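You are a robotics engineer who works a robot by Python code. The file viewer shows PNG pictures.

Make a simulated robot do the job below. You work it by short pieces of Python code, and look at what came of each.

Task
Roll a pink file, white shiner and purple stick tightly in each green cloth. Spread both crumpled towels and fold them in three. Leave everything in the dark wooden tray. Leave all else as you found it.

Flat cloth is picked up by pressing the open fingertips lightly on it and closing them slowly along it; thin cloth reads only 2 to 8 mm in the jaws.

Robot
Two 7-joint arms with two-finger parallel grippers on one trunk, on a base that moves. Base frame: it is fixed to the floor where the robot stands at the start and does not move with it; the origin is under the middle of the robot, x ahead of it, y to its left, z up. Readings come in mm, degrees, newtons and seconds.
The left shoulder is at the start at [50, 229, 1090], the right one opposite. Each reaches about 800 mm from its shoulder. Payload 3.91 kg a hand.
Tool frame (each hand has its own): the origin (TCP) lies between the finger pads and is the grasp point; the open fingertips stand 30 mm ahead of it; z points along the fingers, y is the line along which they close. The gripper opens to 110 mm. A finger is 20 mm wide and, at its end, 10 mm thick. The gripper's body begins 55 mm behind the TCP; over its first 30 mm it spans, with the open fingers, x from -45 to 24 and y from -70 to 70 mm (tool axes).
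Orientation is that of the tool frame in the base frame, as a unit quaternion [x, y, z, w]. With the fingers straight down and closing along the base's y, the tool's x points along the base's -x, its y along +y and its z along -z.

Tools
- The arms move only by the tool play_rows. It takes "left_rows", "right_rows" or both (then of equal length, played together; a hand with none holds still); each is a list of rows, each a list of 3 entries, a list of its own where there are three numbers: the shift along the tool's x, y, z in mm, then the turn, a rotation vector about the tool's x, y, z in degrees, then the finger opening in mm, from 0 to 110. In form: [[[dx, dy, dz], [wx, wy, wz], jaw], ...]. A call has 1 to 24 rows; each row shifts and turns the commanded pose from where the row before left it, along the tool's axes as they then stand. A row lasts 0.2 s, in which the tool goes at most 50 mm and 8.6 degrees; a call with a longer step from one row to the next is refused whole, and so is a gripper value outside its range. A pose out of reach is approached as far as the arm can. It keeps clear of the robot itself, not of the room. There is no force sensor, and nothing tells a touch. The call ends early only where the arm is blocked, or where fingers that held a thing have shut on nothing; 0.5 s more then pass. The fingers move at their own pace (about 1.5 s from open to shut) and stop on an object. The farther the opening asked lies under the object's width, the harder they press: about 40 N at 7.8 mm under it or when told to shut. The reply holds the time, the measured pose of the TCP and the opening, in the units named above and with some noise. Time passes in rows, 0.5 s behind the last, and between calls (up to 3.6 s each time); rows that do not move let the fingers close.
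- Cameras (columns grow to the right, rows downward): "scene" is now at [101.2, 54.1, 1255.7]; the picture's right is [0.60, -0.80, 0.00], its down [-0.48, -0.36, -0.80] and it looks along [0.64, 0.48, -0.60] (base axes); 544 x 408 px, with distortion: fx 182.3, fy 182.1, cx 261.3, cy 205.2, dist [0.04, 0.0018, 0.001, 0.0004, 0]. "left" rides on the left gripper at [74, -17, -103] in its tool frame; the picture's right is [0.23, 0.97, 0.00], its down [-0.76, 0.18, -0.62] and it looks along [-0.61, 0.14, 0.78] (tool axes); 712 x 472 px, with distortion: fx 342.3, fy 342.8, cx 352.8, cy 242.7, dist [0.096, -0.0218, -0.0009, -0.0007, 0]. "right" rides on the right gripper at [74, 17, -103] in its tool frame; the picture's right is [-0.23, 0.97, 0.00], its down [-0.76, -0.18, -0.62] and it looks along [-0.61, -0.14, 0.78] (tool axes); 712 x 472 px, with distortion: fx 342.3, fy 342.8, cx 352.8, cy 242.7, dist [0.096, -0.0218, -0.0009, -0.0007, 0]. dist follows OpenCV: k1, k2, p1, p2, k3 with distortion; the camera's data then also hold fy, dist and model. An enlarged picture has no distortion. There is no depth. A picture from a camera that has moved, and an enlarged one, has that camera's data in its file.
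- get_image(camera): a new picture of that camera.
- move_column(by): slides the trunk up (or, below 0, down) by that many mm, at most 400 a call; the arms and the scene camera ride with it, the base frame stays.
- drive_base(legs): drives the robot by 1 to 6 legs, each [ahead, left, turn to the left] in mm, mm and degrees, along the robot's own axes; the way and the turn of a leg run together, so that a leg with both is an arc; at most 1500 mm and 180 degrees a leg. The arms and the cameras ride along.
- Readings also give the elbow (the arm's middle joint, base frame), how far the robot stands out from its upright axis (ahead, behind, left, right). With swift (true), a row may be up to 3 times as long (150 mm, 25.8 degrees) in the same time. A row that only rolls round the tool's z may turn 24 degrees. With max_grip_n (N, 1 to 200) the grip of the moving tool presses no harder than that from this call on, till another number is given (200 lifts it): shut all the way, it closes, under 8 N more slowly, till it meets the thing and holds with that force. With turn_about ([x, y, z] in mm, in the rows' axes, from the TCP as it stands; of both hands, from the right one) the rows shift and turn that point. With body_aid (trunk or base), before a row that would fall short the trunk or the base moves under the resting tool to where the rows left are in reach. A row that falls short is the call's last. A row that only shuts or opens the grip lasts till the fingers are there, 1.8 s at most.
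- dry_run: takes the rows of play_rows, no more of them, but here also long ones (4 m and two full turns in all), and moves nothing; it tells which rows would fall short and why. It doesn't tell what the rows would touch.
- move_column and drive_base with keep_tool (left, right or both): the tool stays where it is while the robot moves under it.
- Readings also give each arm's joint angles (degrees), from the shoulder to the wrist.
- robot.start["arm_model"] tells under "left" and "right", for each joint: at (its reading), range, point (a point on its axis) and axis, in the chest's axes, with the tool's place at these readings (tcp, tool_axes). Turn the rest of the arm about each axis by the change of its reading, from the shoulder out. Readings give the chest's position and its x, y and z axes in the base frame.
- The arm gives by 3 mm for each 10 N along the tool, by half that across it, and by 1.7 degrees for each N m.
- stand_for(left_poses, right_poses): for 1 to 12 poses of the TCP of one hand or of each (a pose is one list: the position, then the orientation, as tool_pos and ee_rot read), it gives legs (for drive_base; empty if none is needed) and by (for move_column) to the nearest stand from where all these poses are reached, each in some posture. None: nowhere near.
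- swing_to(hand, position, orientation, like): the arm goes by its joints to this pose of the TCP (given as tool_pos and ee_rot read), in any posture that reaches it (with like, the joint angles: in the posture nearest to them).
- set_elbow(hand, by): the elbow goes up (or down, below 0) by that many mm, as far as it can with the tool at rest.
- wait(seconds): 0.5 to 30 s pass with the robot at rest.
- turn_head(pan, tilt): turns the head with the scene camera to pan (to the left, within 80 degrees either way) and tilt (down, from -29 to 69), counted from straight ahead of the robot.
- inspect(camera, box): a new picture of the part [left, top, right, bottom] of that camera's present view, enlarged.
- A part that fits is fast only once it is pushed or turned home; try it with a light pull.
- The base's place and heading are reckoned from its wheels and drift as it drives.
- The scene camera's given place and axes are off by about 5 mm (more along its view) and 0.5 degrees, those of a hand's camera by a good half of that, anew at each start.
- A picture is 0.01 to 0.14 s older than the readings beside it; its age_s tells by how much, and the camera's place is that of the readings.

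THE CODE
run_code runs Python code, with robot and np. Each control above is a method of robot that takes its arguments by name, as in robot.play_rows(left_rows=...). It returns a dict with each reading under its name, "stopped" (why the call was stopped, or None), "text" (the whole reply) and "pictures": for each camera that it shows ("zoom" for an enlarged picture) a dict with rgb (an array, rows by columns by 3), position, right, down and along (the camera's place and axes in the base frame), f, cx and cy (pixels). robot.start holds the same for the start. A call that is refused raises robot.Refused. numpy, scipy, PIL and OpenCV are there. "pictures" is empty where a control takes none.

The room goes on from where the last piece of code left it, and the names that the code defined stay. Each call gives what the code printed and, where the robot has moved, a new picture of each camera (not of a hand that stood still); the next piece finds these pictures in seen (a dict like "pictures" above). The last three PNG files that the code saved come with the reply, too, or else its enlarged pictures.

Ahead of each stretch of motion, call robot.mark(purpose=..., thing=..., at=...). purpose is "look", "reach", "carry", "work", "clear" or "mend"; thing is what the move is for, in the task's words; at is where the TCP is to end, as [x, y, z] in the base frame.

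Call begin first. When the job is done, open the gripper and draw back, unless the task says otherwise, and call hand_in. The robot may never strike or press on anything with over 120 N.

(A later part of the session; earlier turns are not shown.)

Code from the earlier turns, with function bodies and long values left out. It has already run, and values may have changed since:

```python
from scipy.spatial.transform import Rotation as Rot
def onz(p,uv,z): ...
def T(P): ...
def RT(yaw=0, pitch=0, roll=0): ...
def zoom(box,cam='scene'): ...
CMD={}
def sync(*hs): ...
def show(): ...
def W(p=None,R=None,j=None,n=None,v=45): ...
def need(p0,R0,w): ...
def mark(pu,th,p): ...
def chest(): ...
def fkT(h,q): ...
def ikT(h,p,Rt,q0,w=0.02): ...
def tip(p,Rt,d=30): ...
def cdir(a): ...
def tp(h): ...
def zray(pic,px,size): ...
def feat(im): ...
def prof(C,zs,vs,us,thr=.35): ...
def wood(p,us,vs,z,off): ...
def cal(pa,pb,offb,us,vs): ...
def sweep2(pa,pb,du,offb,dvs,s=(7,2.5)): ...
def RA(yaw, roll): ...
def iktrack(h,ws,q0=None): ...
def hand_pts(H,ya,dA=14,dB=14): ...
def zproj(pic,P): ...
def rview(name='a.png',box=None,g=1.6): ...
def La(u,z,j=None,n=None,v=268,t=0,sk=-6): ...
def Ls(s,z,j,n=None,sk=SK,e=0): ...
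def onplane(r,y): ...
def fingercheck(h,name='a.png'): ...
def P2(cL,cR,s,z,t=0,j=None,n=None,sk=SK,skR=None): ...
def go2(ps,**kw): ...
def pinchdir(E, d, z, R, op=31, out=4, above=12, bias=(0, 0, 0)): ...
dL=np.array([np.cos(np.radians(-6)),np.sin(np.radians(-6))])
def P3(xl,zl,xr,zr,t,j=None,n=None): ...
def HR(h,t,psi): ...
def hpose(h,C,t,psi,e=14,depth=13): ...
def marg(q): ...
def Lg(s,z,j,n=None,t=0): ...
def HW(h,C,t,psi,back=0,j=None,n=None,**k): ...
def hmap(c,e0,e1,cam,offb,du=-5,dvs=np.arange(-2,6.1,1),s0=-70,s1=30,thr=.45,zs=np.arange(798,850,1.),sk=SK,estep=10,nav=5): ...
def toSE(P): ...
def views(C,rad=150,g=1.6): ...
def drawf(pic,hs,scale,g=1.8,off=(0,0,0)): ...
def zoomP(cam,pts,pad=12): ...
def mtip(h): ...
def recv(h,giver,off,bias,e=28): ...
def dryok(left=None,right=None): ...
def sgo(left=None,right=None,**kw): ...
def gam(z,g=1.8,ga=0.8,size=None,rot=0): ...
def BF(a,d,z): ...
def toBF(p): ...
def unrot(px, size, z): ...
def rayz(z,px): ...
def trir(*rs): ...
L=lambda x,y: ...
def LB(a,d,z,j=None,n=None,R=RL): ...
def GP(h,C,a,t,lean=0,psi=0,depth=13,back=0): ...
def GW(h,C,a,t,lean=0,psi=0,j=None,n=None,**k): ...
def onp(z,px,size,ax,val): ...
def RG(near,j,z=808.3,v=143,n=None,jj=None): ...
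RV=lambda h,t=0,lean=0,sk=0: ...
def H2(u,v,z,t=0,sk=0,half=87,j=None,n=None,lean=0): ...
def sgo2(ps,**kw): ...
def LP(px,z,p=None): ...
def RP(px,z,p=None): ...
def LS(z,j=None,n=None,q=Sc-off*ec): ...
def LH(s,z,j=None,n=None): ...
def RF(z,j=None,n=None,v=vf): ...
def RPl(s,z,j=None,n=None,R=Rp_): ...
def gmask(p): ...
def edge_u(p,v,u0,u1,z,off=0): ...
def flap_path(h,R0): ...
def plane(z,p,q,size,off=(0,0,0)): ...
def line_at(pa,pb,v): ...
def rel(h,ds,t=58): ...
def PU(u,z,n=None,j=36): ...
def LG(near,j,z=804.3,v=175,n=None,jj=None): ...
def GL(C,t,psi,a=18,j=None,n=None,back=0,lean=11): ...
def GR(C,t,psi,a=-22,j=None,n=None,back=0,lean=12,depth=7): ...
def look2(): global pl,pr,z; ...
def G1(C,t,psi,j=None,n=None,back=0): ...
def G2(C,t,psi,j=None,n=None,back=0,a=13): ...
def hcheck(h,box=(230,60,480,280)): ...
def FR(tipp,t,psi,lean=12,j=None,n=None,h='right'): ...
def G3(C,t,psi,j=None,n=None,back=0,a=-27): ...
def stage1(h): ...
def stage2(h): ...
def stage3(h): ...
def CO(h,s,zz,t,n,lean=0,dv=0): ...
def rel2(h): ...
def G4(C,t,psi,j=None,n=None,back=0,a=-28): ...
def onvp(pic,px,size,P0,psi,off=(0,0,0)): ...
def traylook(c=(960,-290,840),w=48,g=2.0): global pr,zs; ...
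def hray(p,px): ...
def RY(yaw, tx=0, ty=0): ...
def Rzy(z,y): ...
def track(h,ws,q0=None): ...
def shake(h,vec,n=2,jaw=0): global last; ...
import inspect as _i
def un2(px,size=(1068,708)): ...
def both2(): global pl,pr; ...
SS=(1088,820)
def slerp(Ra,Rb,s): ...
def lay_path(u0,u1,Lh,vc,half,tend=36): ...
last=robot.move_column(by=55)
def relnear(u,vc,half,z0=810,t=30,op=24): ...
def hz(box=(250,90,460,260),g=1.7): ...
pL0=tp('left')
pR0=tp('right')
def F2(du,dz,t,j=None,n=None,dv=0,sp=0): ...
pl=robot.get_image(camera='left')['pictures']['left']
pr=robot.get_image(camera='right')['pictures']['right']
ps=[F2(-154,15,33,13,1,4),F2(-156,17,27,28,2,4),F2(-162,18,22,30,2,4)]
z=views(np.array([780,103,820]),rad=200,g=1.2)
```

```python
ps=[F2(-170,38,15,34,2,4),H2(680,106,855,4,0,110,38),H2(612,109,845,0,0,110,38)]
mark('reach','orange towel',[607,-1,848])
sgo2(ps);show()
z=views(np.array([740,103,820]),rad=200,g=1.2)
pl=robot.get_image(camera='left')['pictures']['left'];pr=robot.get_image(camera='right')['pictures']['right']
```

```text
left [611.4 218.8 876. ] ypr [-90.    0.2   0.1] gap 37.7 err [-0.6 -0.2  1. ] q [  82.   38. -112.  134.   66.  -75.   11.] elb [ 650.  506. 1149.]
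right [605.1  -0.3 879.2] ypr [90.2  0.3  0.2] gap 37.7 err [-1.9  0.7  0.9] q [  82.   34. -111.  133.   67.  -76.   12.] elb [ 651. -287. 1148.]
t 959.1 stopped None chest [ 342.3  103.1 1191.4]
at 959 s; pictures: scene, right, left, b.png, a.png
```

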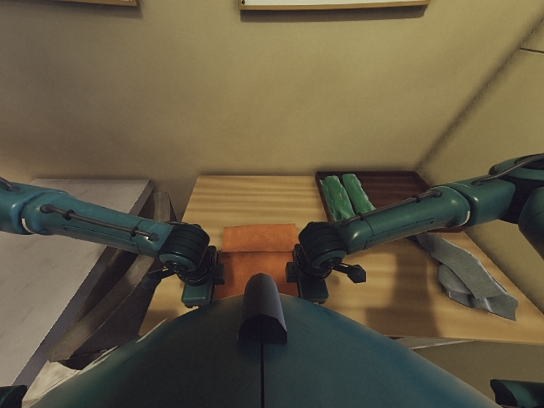

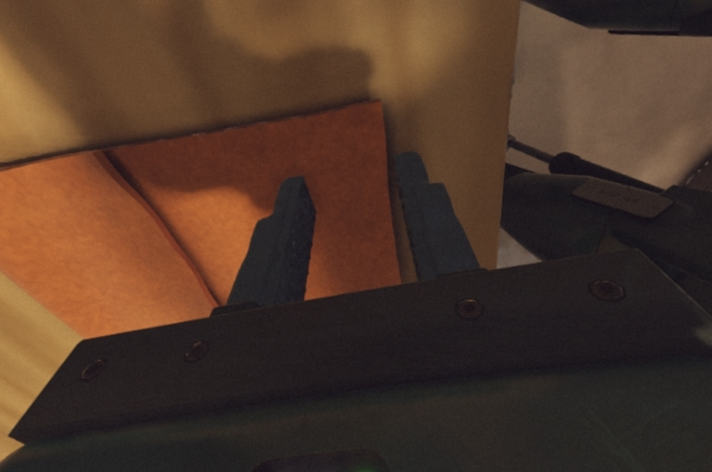

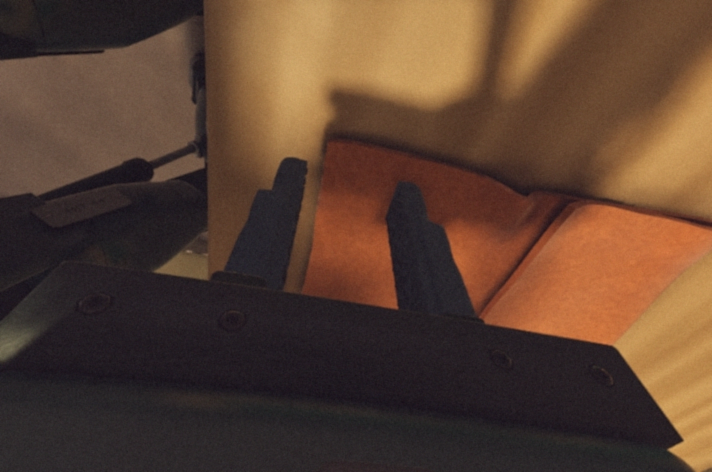

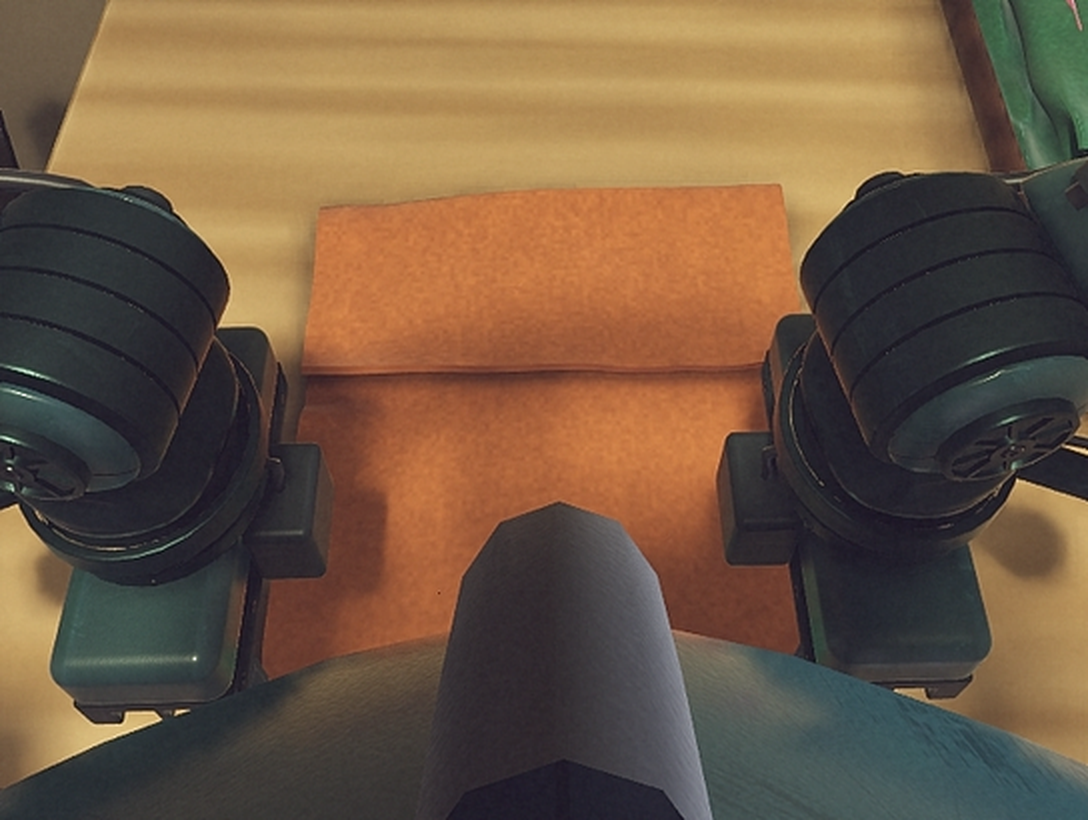

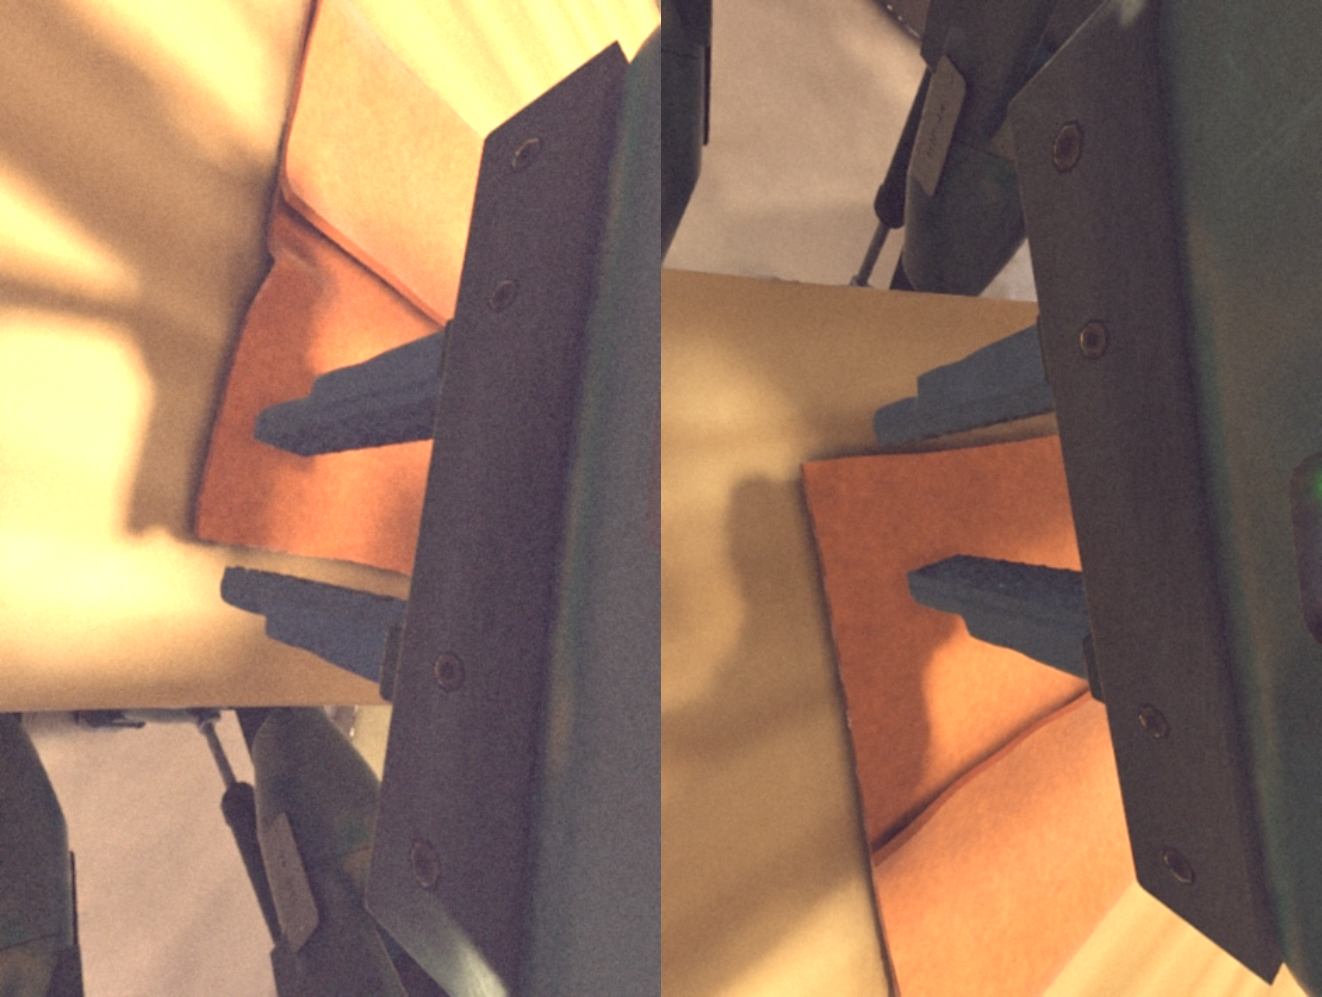

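```python
CL=T(onz(pl,(327,141),803));CR=T(onz(pr,(381,101),807));print(CL,CR)
print('flap edge',T(onz(pl,(572,202),809)),T(onz(pr,(97,152),813)))
print('scene',[onp(z,px,SS,2,zz).round() for px,zz in(((320,208),818),((550,189),818),((780,185),818),((303,368),812),((550,368),812),((765,363),812))])
RLp=RV('left',3,0,0);RRp=RV('right',3,0,0)
wl=pinchdir((CL[0],CL[1]-15),(-1,0),799.0,RLp,op=38,above=14);wr=pinchdir((CR[0],CR[1]+15),(-1,0),802.8,RRp,op=38,above=14,bias=(1.2,-1,0))
mark('reach','orange towel',[CR[0]+30,CR[1]+15,803])
sgo(left=wl,right=wr,max_grip_n=15);show();hz()
```

```text
[598.2 220.7 803. ] [586.3 -20.  807. ]
flap edge [738.4 218.1 809. ] [729.1 -27.5 813. ]
scene [array([823., 225., 818.]), array([834., 101., 818.]), array([834., -24., 818.]), array([732., 223., 812.]), array([730., 102., 812.]), array([731.,  -3., 812.])]
left [628.  204.1 831.4] ypr [-90.2   0.4   3.2] gap 4.2 err [ 0.4 -1.6  2.4] q [  78.   34. -116.  127.   57.  -72.   13.] elb [ 658.  485. 1126.]
right [615.7  -4.7 834.7] ypr [90.2  0.3 -3.1] gap 4.7 err [-1.1  1.3  1.9] q [  77.   34. -116.  129.   57.  -73.   12.] elb [ 646. -287. 1123.]
t 962.4 stopped None chest [ 341.7  102.9 1191.1]
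at 962 s; pictures: scene, right, left, a.png
```

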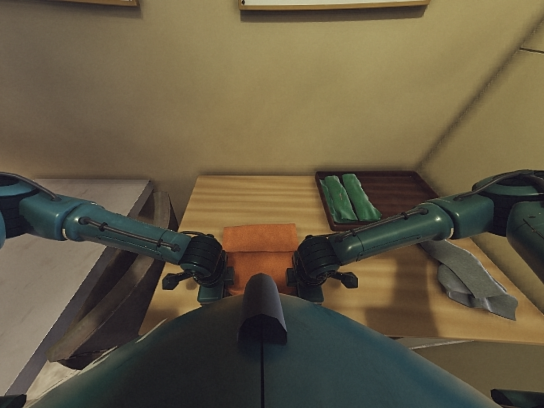

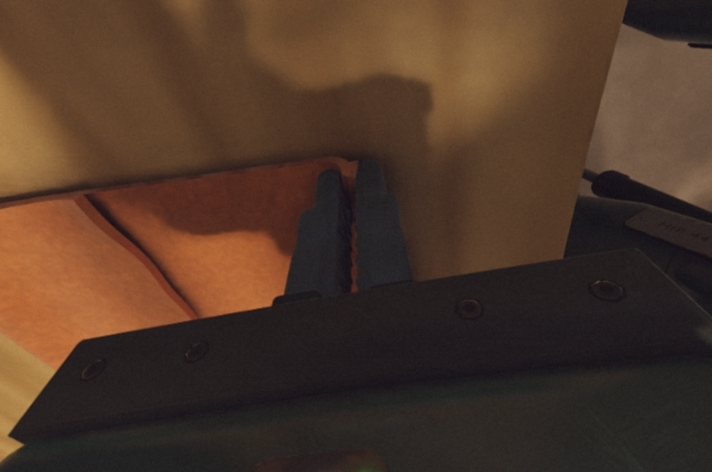

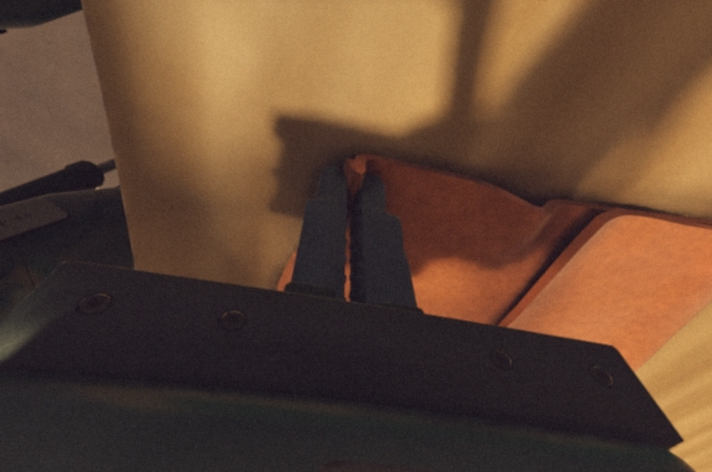

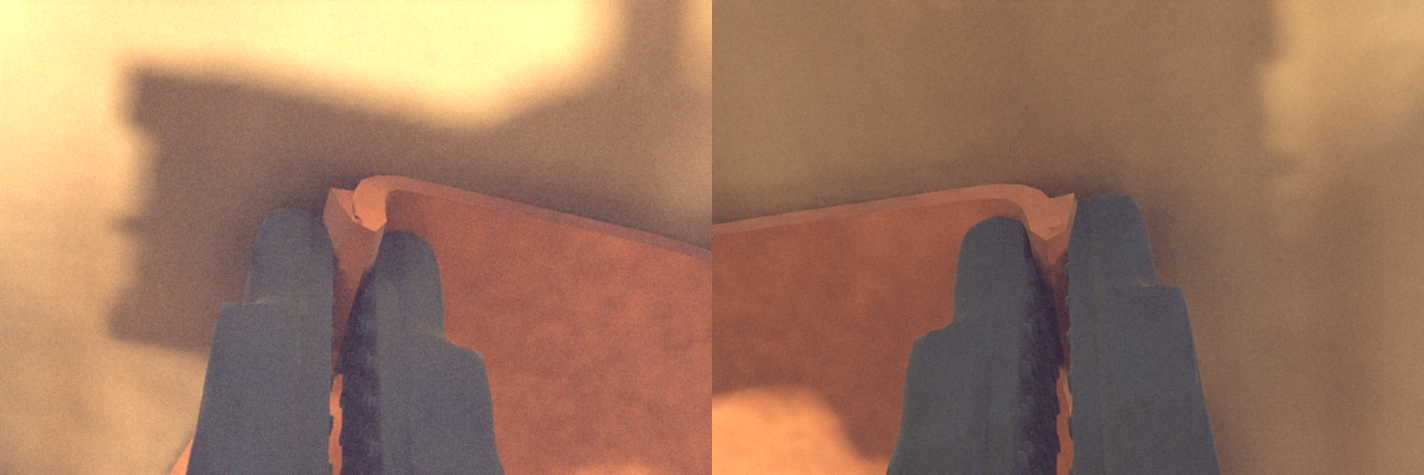

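```python
pL0=tp('left');pR0=tp('right');print(pL0,pR0)
def F3(s,dz,t,j=None,n=None,ex=0):
    a=RV('left',t,0,0);b=RV('right',t,0,0)
    return W(tip(pL0+s*dL+[ex,0,dz],a),a,j,n=n),W(tip(pR0+s*dR+[ex,0,dz],b),b,j,n=n)
dL=np.array([804,206,0])-[*pL0[:2],0];dR=np.array([803,-12,0])-[*pR0[:2],0];print(dL,dR)
ps=[F3(.02,14,0,0,2),F3(.13,48,-5,0,2),F3(.40,82,-13,0,2),F3(.72,76,-22,0,2),F3(.93,45,-29,0,2),F3(1,25,-32,0,2)]
mark('work','orange towel',pR0+dR+[0,0,25])
sgo2(ps);show()
z=views(np.array([780,103,820]),rad=200,g=1.2);hz((200,80,520,280))
```

```text
[629.1 205.7 799. ] [618.4  -6.  802.8]
[174.9   0.3   0. ] [184.6  -6.    0. ]
left [819.7 204.1 850.4] ypr [-90.    0.2 -32. ] gap 4.4 err [-0.2 -1.9  1. ] q [  76.   12. -101.   50.  108.  -95.  -52.] elb [ 694.  374. 1113.]
right [817.6  -9.7 854.2] ypr [90.3  0.1 31.9] gap 4.7 err [-1.3  2.3  1. ] q [  76.   11. -101.   50.  108.  -96.  -54.] elb [ 686. -173. 1115.]
t 965.2 stopped None chest [ 342.   103.2 1191.8]
at 965 s; pictures: scene, right, left, b.png, a.png
```

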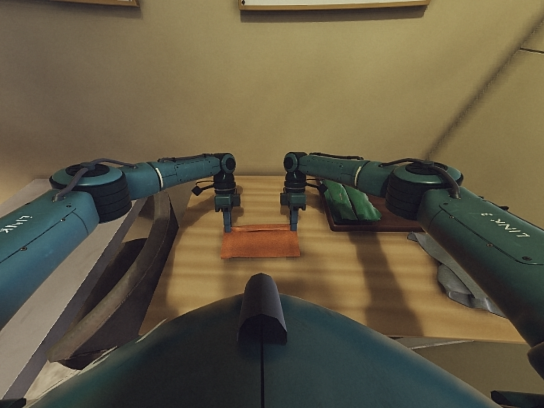

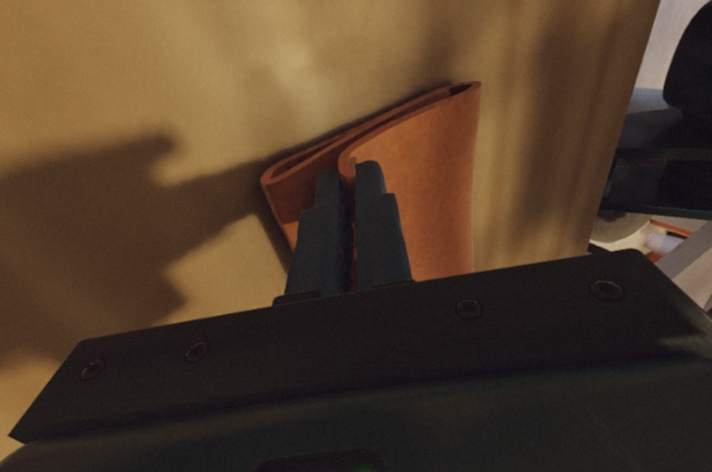

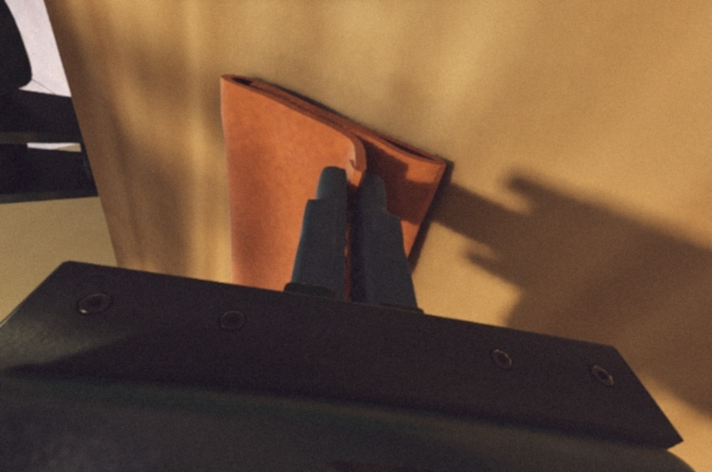

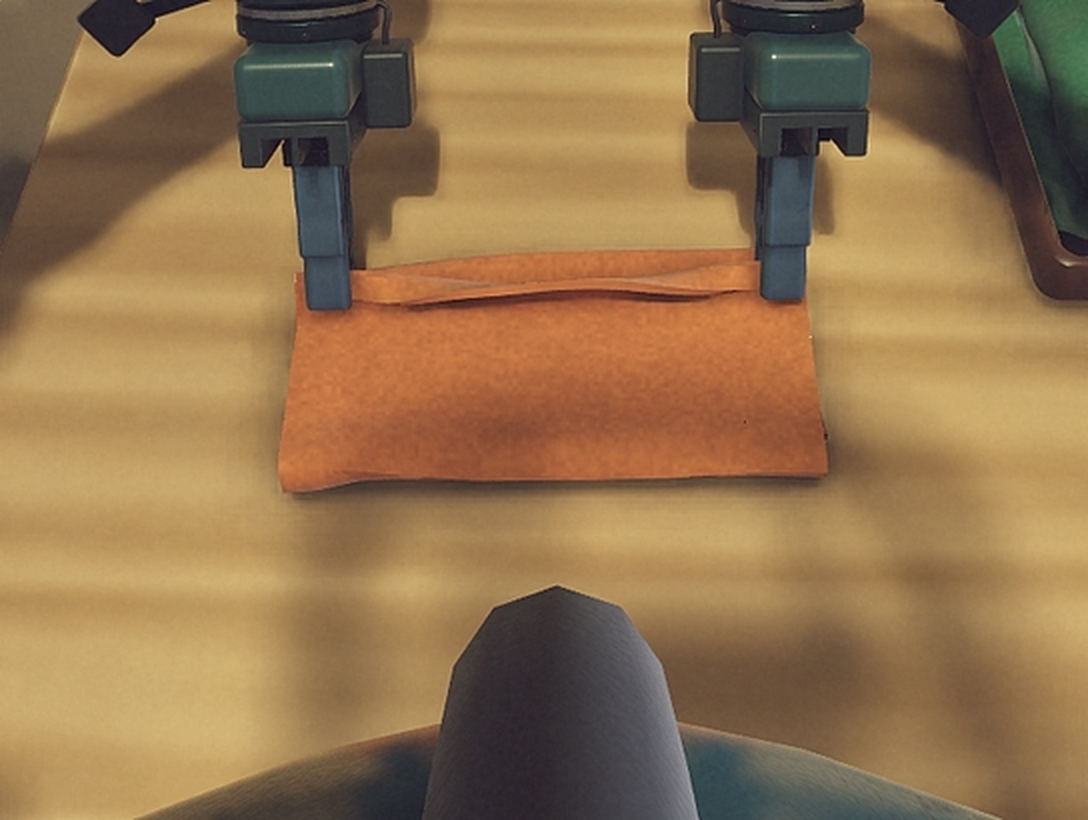

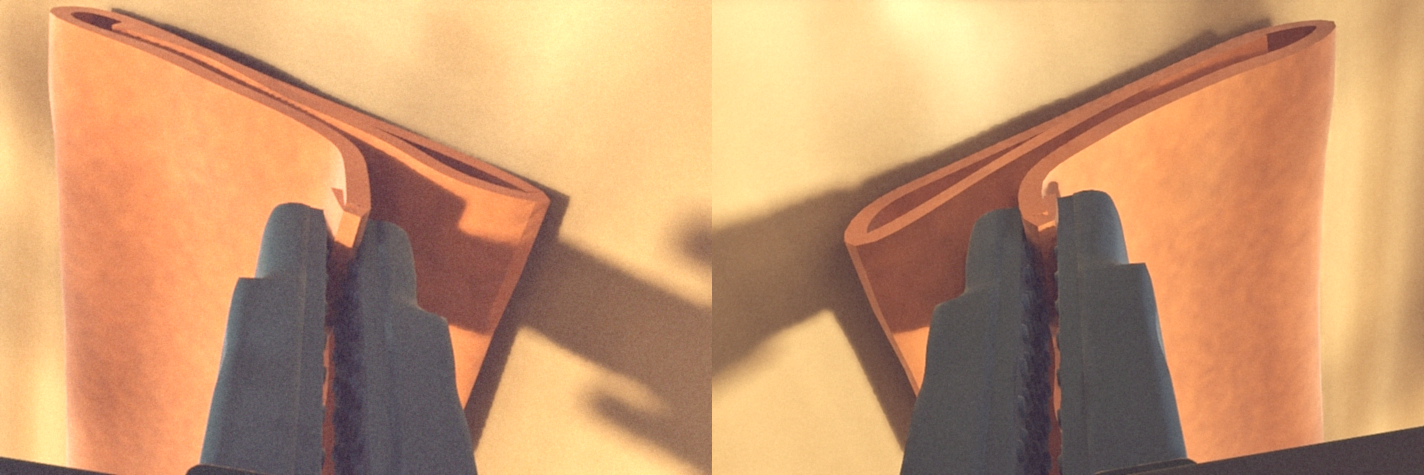

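```python
mark('clear','orange towel',pR0+dR+[20,0,65])
ps=[F3(1,27,-29,13,1,0),F3(1,30,-25,28,2,1),F3(1,33,-21,30,2,8),F3(1,62,-10,34,2,20)]
sgo2(ps);show()
z=views(np.array([780,103,820]),rad=200,g=1.2);hz((150,40,560,300))
```

```text
left [829.3 205.1 891.4] ypr [-89.9  -0.  -10. ] gap 34.3 err [ 0.1 -0.9  0.9] q [  86.   24. -104.   79.   98.  -79.  -35.] elb [ 687.  434. 1165.]
right [827.2 -10.3 896. ] ypr [90.3  0.3 10.1] gap 33.5 err [-1.   1.7  1.7] q [  85.   23. -103.   78.   97.  -80.  -37.] elb [ 678. -237. 1163.]
t 967.3 stopped None chest [ 342.2  102.9 1191.6]
at 967 s; pictures: scene, right, left, b.png, a.png
```

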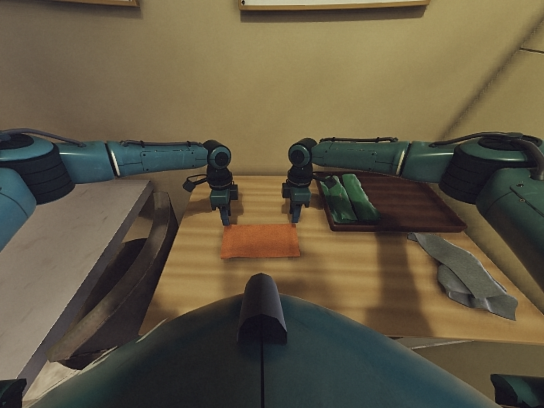

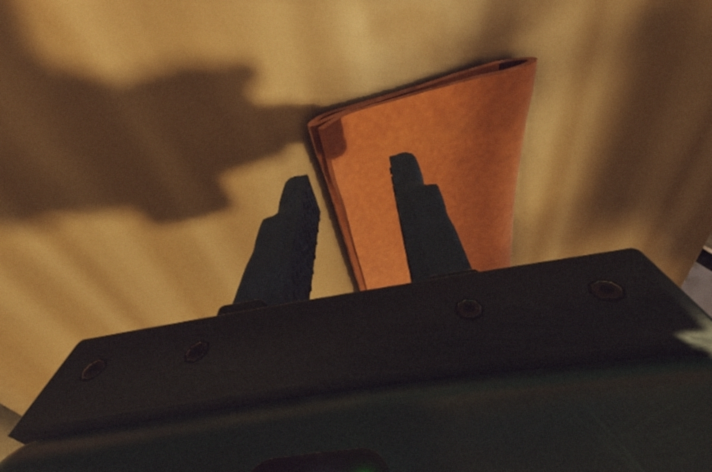

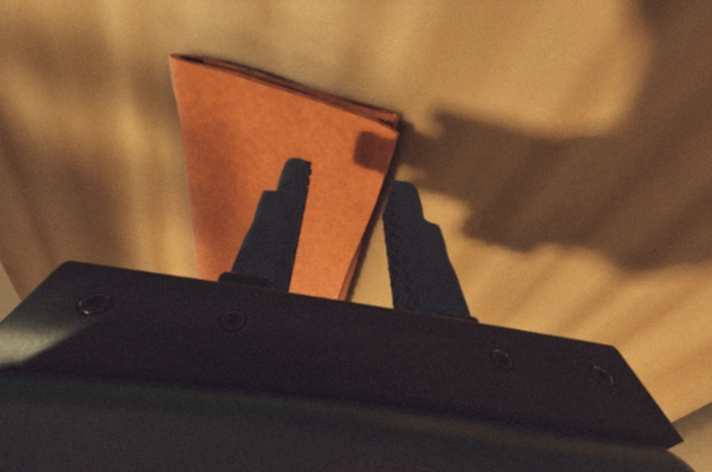

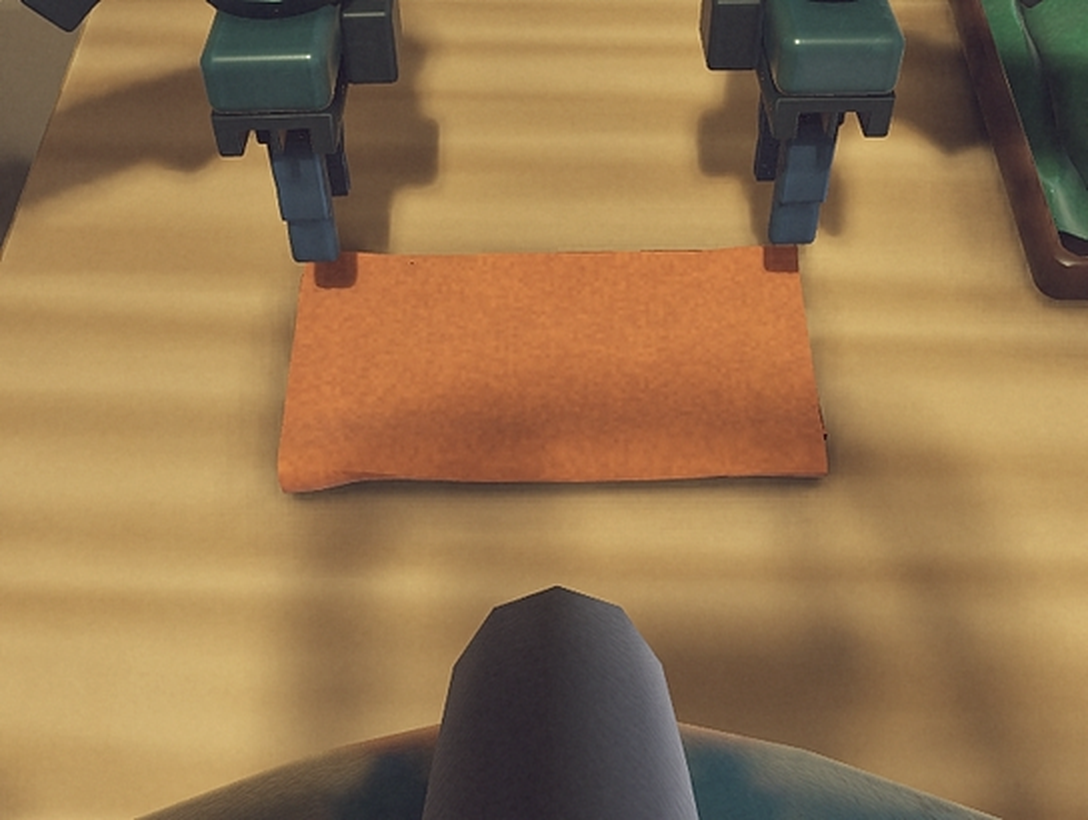

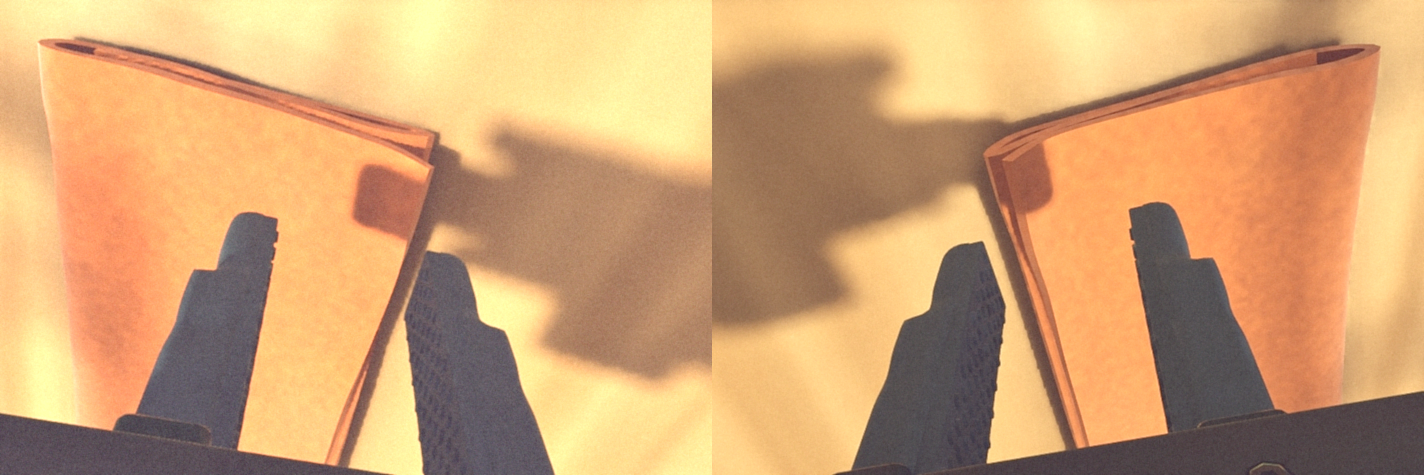

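```python
pl=robot.get_image(camera='left')['pictures']['left'];pr=robot.get_image(camera='right')['pictures']['right']
print('near-right',trir(hray(pr,(537,59)),zray(z,(828,473),SS)),'far-right',trir(hray(pr,(308,123)),zray(z,(797,252),SS)))
print('near-left',trir(hray(pl,(170,56)),zray(z,(280,480),SS)))
for px in((514,225),(521,150),(530,90)): print('near side R',T(onz(pr,px,816)).round(1))
for px in((359,290),(335,215),(316,150)): print('far side R',T(onz(pr,px,813)).round(1))
for px in((197,275),(186,170)): print('near side L',T(onz(pl,px,812)).round(1))
for px in((347,298),(375,215)): print('far side L',T(onz(pl,px,809)).round(1))
p=robot.get_image(camera='scene')['pictures']['scene']
zt=zoom([305,160,475,240]);gam(zt,1.7,0.8,size=(1360,int(1360*zt['rgb'].shape[0]/zt['rgb'].shape[1]))).save('b.png')
```

```text
near-right (array([711.8, -22.8, 816. ]), [0.1, 0.1]) far-right (array([833.3, -26.2, 815.8]), [0.2, 0.2])
near-left (array([715.5, 221.2, 810.8]), [1.1, 1.1])
near side R [715.4  82.8 816. ]
near side R [715.3  25.7 816. ]
near side R [713.8  -8.2 816. ]
far side R [834.  105.4 813. ]
far side R [834.4  34.2 813. ]
far side R [833.7 -10.1 813. ]
near side L [721.9  66.1 812. ]
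near side L [719.4 157.7 812. ]
far side L [839.7  85.  809. ]
far side L [840.2 164.3 809. ]
at 967 s; pictures: b.png
```

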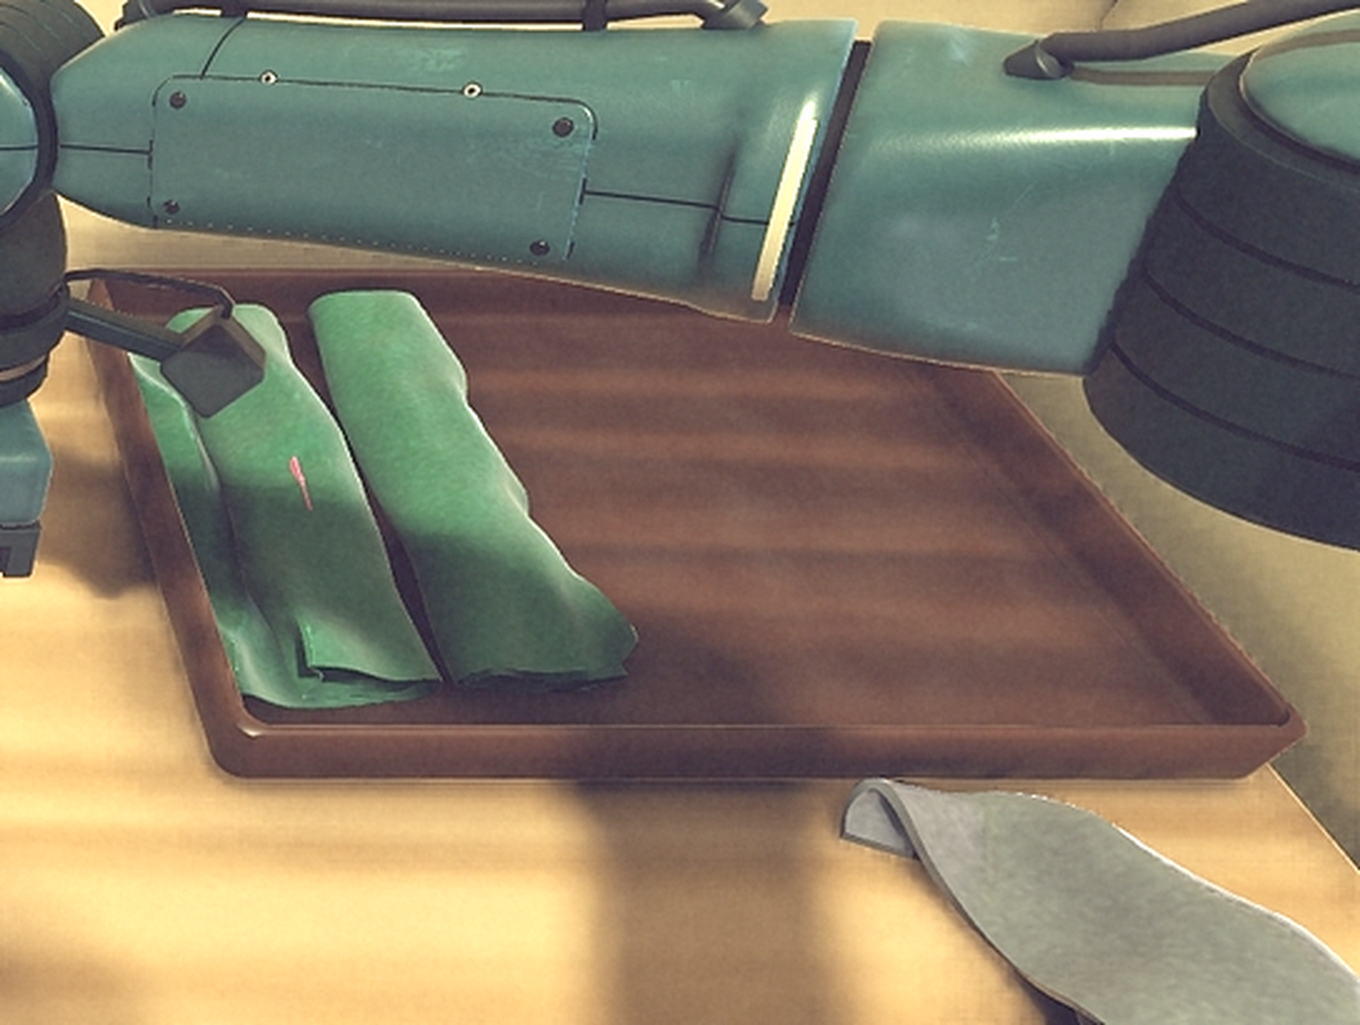

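```python
print('end',[T(onz(pr,px,815)).round(1) for px in((360,106),(420,88),(470,73))])
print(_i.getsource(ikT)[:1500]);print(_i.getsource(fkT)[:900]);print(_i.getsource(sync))
```

```text
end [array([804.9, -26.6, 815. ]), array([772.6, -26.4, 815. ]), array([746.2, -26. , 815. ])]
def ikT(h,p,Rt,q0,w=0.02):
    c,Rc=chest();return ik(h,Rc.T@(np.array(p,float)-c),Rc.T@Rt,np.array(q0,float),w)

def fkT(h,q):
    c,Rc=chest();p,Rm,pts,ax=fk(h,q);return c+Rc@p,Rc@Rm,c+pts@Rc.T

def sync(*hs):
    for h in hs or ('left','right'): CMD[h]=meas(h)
at 967 s; pictures: none, as the robot has not moved
```

```python
def trackoff(h,poses,base,q0=None):
    c=chest()[0];off=np.array(base,float)-c
    q=np.array(last[h+'_joint angles']) if q0 is None else q0;cur=(CMD[h][0]+off,CMD[h][1])
    for w in poses:
        if w['p'] is None: continue
        p1,R1,n=need(cur[0],cur[1],w);rv=Rot.from_matrix(cur[1].T@R1).as_rotvec()
        for k in range(1,n+1): q,e=ikT(h,cur[0]+(p1-cur[0])*k/n-off,cur[1]@Rot.from_rotvec(rv*k/n).as_matrix(),q)
        print(np.round(p1),np.round(q),'err',round(e,1),'elb',(fkT(h,q)[2][3]+off).round());cur=(p1,R1)
    return q
def TP(u,v,z_,t,ty=0,j=None,n=None):
    R=RY(-90,t,ty);return W(tip(np.array([u,v,z_],float),R),R,j,n=n)
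R=RY(0,0,20)
pre=[W(tip(np.array([774,0,810.]),R),R),W(tip(np.array([774,100,1070.]),RY(0,0,0)),RY(0,0,0))]
lay=[TP(1000,-420,1090,25,-10),TP(1085,-492,1035,35,-12),TP(970,-492,925,35,-8),TP(868,-492,830,35,0)]
for base in((370,45,1191),(370,0,1191),(370,-30,1191),(370,0,1140)):
    print(base);trackoff('right',pre+lay,base)
```

```text
(370, 45, 1191)
[774. -10. 838.] [  75.   33. -104.  103.   79.  -52.   70.] err 0.0 elb [ 675. -340. 1118.]
[ 774.  100. 1100.] [106.   5. -90.  88. 105. -92.  82.] err 0.0 elb [ 716. -194. 1274.]
[ 987. -415. 1117.] [105.  52. -97.  64.  82. -75.  99.] err 0.0 elb [ 612. -421. 1241.]
[1068. -487. 1059.] [ 92.  37. -91.  22.  89. -55.  71.] err 0.0 elb [ 675. -357. 1201.]
[ 953. -489.  949.] [ 83.  67. -97.  71.  79. -42.  97.] err 0.0 elb [ 551. -464. 1172.]
[ 851. -492.  855.] [  71.   79. -102.   83.   86.  -25.   97.] err 0.0 elb [ 483. -487. 1163.]
(370, 0, 1191)
[774. -10. 838.] [  75.   25. -104.   99.   78.  -53.   75.] err 0.0 elb [ 693. -348. 1113.]
[ 774.  100. 1100.] [105.  -4. -89.  79. 104. -93.  82.] err 0.0 elb [ 715. -194. 1270.]
[ 987. -415. 1117.] [105.  50. -97.  70.  80. -77. 107.] err 0.0 elb [ 619. -459. 1244.]
[1068. -487. 1059.] [ 94.  41. -94.  40.  83. -56.  87.] err 0.0 elb [ 660. -422. 1205.]
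[ 953. -489.  949.] [ 85.  66. -99.  79.  71. -44. 109.] err 0.0 elb [ 555. -507. 1175.]
[ 851. -492.  855.] [  74.   79. -105.   91.   68.  -26.  116.] err 0.0 elb [ 486. -531. 1164.]
(370, -30, 1191)
[774. -10. 838.] [  75.   20. -104.   96.   78.  -53.   77.] err 0.0 elb [ 702. -352. 1110.]
[ 774.  100. 1100.] [104. -10. -88.  72. 104. -94.  81.] err 0.0 elb [ 710. -193. 1266.]
[ 987. -415. 1117.] [105.  49. -97.  73.  80. -78. 111.] err 0.0 elb [ 626. -483. 1246.]
[1068. -487. 1059.] [ 94.  41. -95.  46.  80. -56.  94.] err 0.0 elb [ 658. -454. 1208.]
[ 953. -489.  949.] [  86.   65. -100.   83.   67.  -46.  116.] err 0.0 elb [ 560. -535. 1177.]
[ 851. -492.  855.] [  74.   78. -105.   96.   59.  -29.  127.] err 0.0 elb [ 492. -560. 1163.]
(370, 0, 1140)
[774. -10. 838.] [  82.   27. -103.  104.   83.  -56.   76.] err 0.0 elb [ 697. -355. 1094.]
[ 774.  100. 1100.] [111.  -5. -87.  75. 110. -96.  80.] err 0.0 elb [ 704. -190. 1251.]
[ 987. -415. 1117.] [111.  48. -99.  65.  84. -81. 104.] err 0.0 elb [ 621. -450. 1218.]
[1068. -487. 1059.] [ 99.  39. -96.  37.  86. -60.  84.] err 0.0 elb [ 663. -415. 1179.]
[ 953. -489.  949.] [  93.   67. -101.   81.   75.  -50.  107.] err 0.0 elb [ 549. -511. 1144.]
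[ 851. -492.  855.] [  84.   83. -107.   96.   73.  -34.  112.] err 0.0 elb [ 469. -536. 1128.]
at 967 s; pictures: none, as the robot has not moved
```

```python
def endpinch(E,d,yaw,zt,op=48,out=5,a0=8,a1=18,jend=0):
    # E: middle of the end, d: unit vector out of the cloth; the outer fingertip stays at the table
    E=np.array([E[0],E[1],0.]);d=np.array([d[0],d[1],0.]);ax=np.cross([0,0,1.],d)
    def pose(s_out,j,a,dz=0):
        R=Rot.from_rotvec(np.radians(a)*ax).as_matrix()@RT(yaw,0);ca,sa=np.cos(np.radians(a)),np.sin(np.radians(a))
        c=E+d*(s_out-j/2*ca)+[0,0,zt+7*sa+j/2*sa+dz];return tip(c,R),R
    ws=[W(*pose(out,op,a0,22),op),W(*pose(out,op,a0,7),op,n=1),W(*pose(out,op,a0),op,n=1),W(n=1)]
    js=np.arange(op-4.5,15,-4.5)
    for k,j in enumerate(js):
        a=a0+(a1-a0)*(k+1)/len(js);ws.append(W(*pose(out-(op-j)*0.97,j,a),float(j),n=1))
    ws+=[W(*pose(out-(op-14)*0.97,14,a1),jend,n=2),W(n=3)]
    return ws
ws=endpinch((774,-26.3),(0,-1),0,803.2)
print([ (w['R'][:,2].round(2),w['p'].round(1)) for w in ws if w['p'] is not None][::3])
RLr=RV('left',10,20,0)
wr=[W(tip(np.array([790,-12,865.]),ws[0]['R']),ws[0]['R'],48)]+ws[:1]
track('right',wr)
mark('reach','orange towel',[774,-8,830])
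sgo(right=wr,left=[W(tip(np.array([760,300,960.]),RLr),RLr,30)]);show()
z=views(np.array([780,60,820]),rad=160,g=1.2);pr=robot.get_image(camera='right')['pictures']['right'];gam(pr,1.5,0.8,size=(1068,708)).save('a.png')
```

```text
[(array([ 0. ,  0.1, -1. ]), array([774. , -11.7, 859.2])), (array([ 0. ,  0.2, -1. ]), array([774. , -10.4, 837.5])), (array([ 0. ,  0.2, -1. ]), array([774. ,  -6.4, 837.6])), (array([ 0. ,  0.3, -0.9]), array([774. ,  -2.2, 836.4]))]
right [790. -16. 895.] [  86.   35. -105.  100.   88.  -67.   63.] err 0.0 elb [ 649. -294. 1169.]
right [774. -12. 859.] [  83.   35. -107.  100.   83.  -63.   66.] err 0.0 elb [ 649. -291. 1151.]
left [754.6 308.6 989.2] ypr [-93.6  19.6  10.7] gap 31.5 err [-0.5 -1.7  1.4] q [ 91.  68. -97. 122.  91. -63. -38.] elb [ 537.  608. 1192.]
right [772.4  -9.7 860.2] ypr [ 0.  -0.1  8.2] gap 47.6 err [-1.6  2.   1. ] q [  84.   34. -108.  101.   84.  -62.   67.] elb [ 651. -290. 1156.]
t 970.2 stopped None chest [ 342.1  103.  1191.6]
at 970 s; pictures: scene, right, left, b.png, a.png
```

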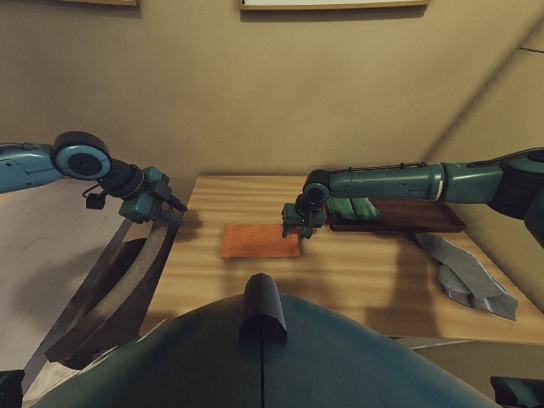

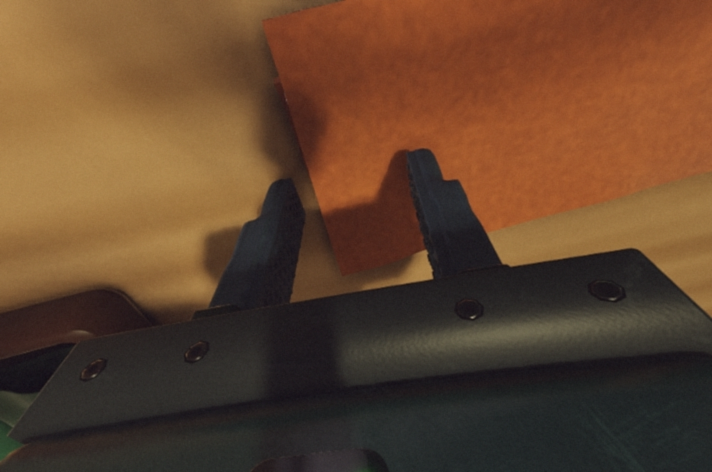

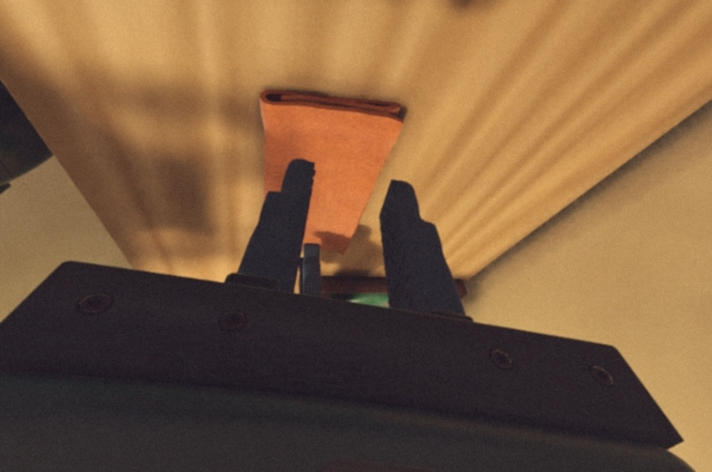

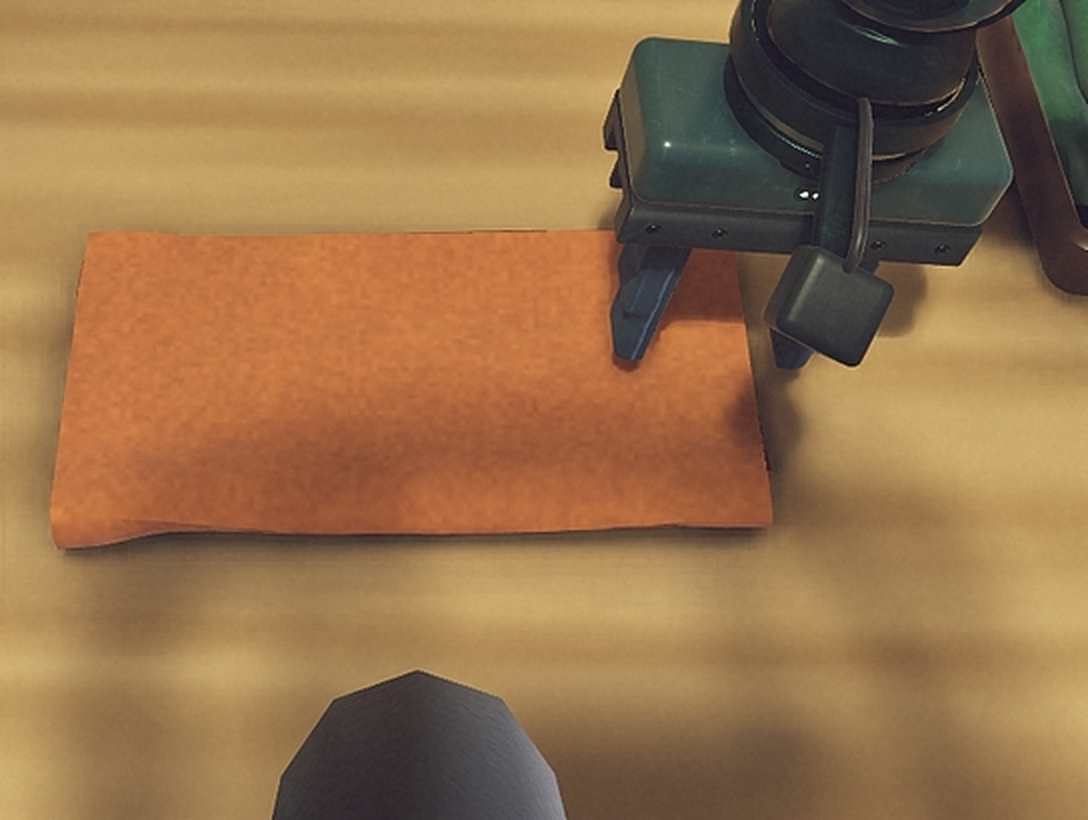

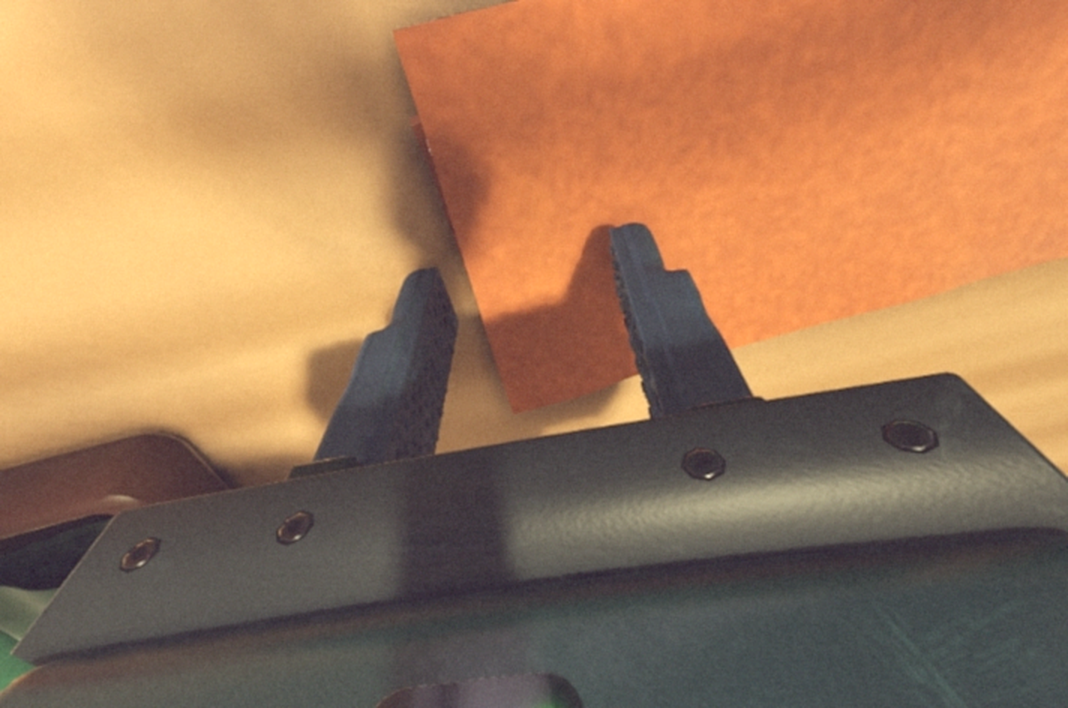

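```python
E=T(onz(pr,(303,175),818));print(E,T(onz(pr,(262,20),818)),T(onz(pr,(342,274),820)))
ws=endpinch((775,E[1]-1.5),(0,-1),0,802.6)
sgo(right=ws[1:9],max_grip_n=10);show()
z=views(np.array([780,40,820]),rad=120,g=1.2);pr=robot.get_image(camera='right')['pictures']['right'];gam(pr,1.5,0.8,size=(1068,708)).save('a.png')
```

```text
[765.1 -25.  818. ] [707.6 -20.1 818. ] [827.7 -22.9 820. ]
left [754.6 308.7 989. ] ypr [-93.6  19.7  10.6] gap 31.5 err [-0.5 -1.6  1.2] q [ 91.  68. -97. 122.  91. -63. -38.] elb [ 537.  608. 1192.]
right [773.3  -3.1 838.2] ypr [ 0.3 -0.  15.5] gap 24.7 err [-1.7  2.2  1.5] q [  80.   36. -108.   99.   85.  -54.   62.] elb [ 642. -298. 1138.]
t 972.3 stopped None chest [ 342.1  103.  1191.6]
at 972 s; pictures: scene, right, b.png, a.png
```

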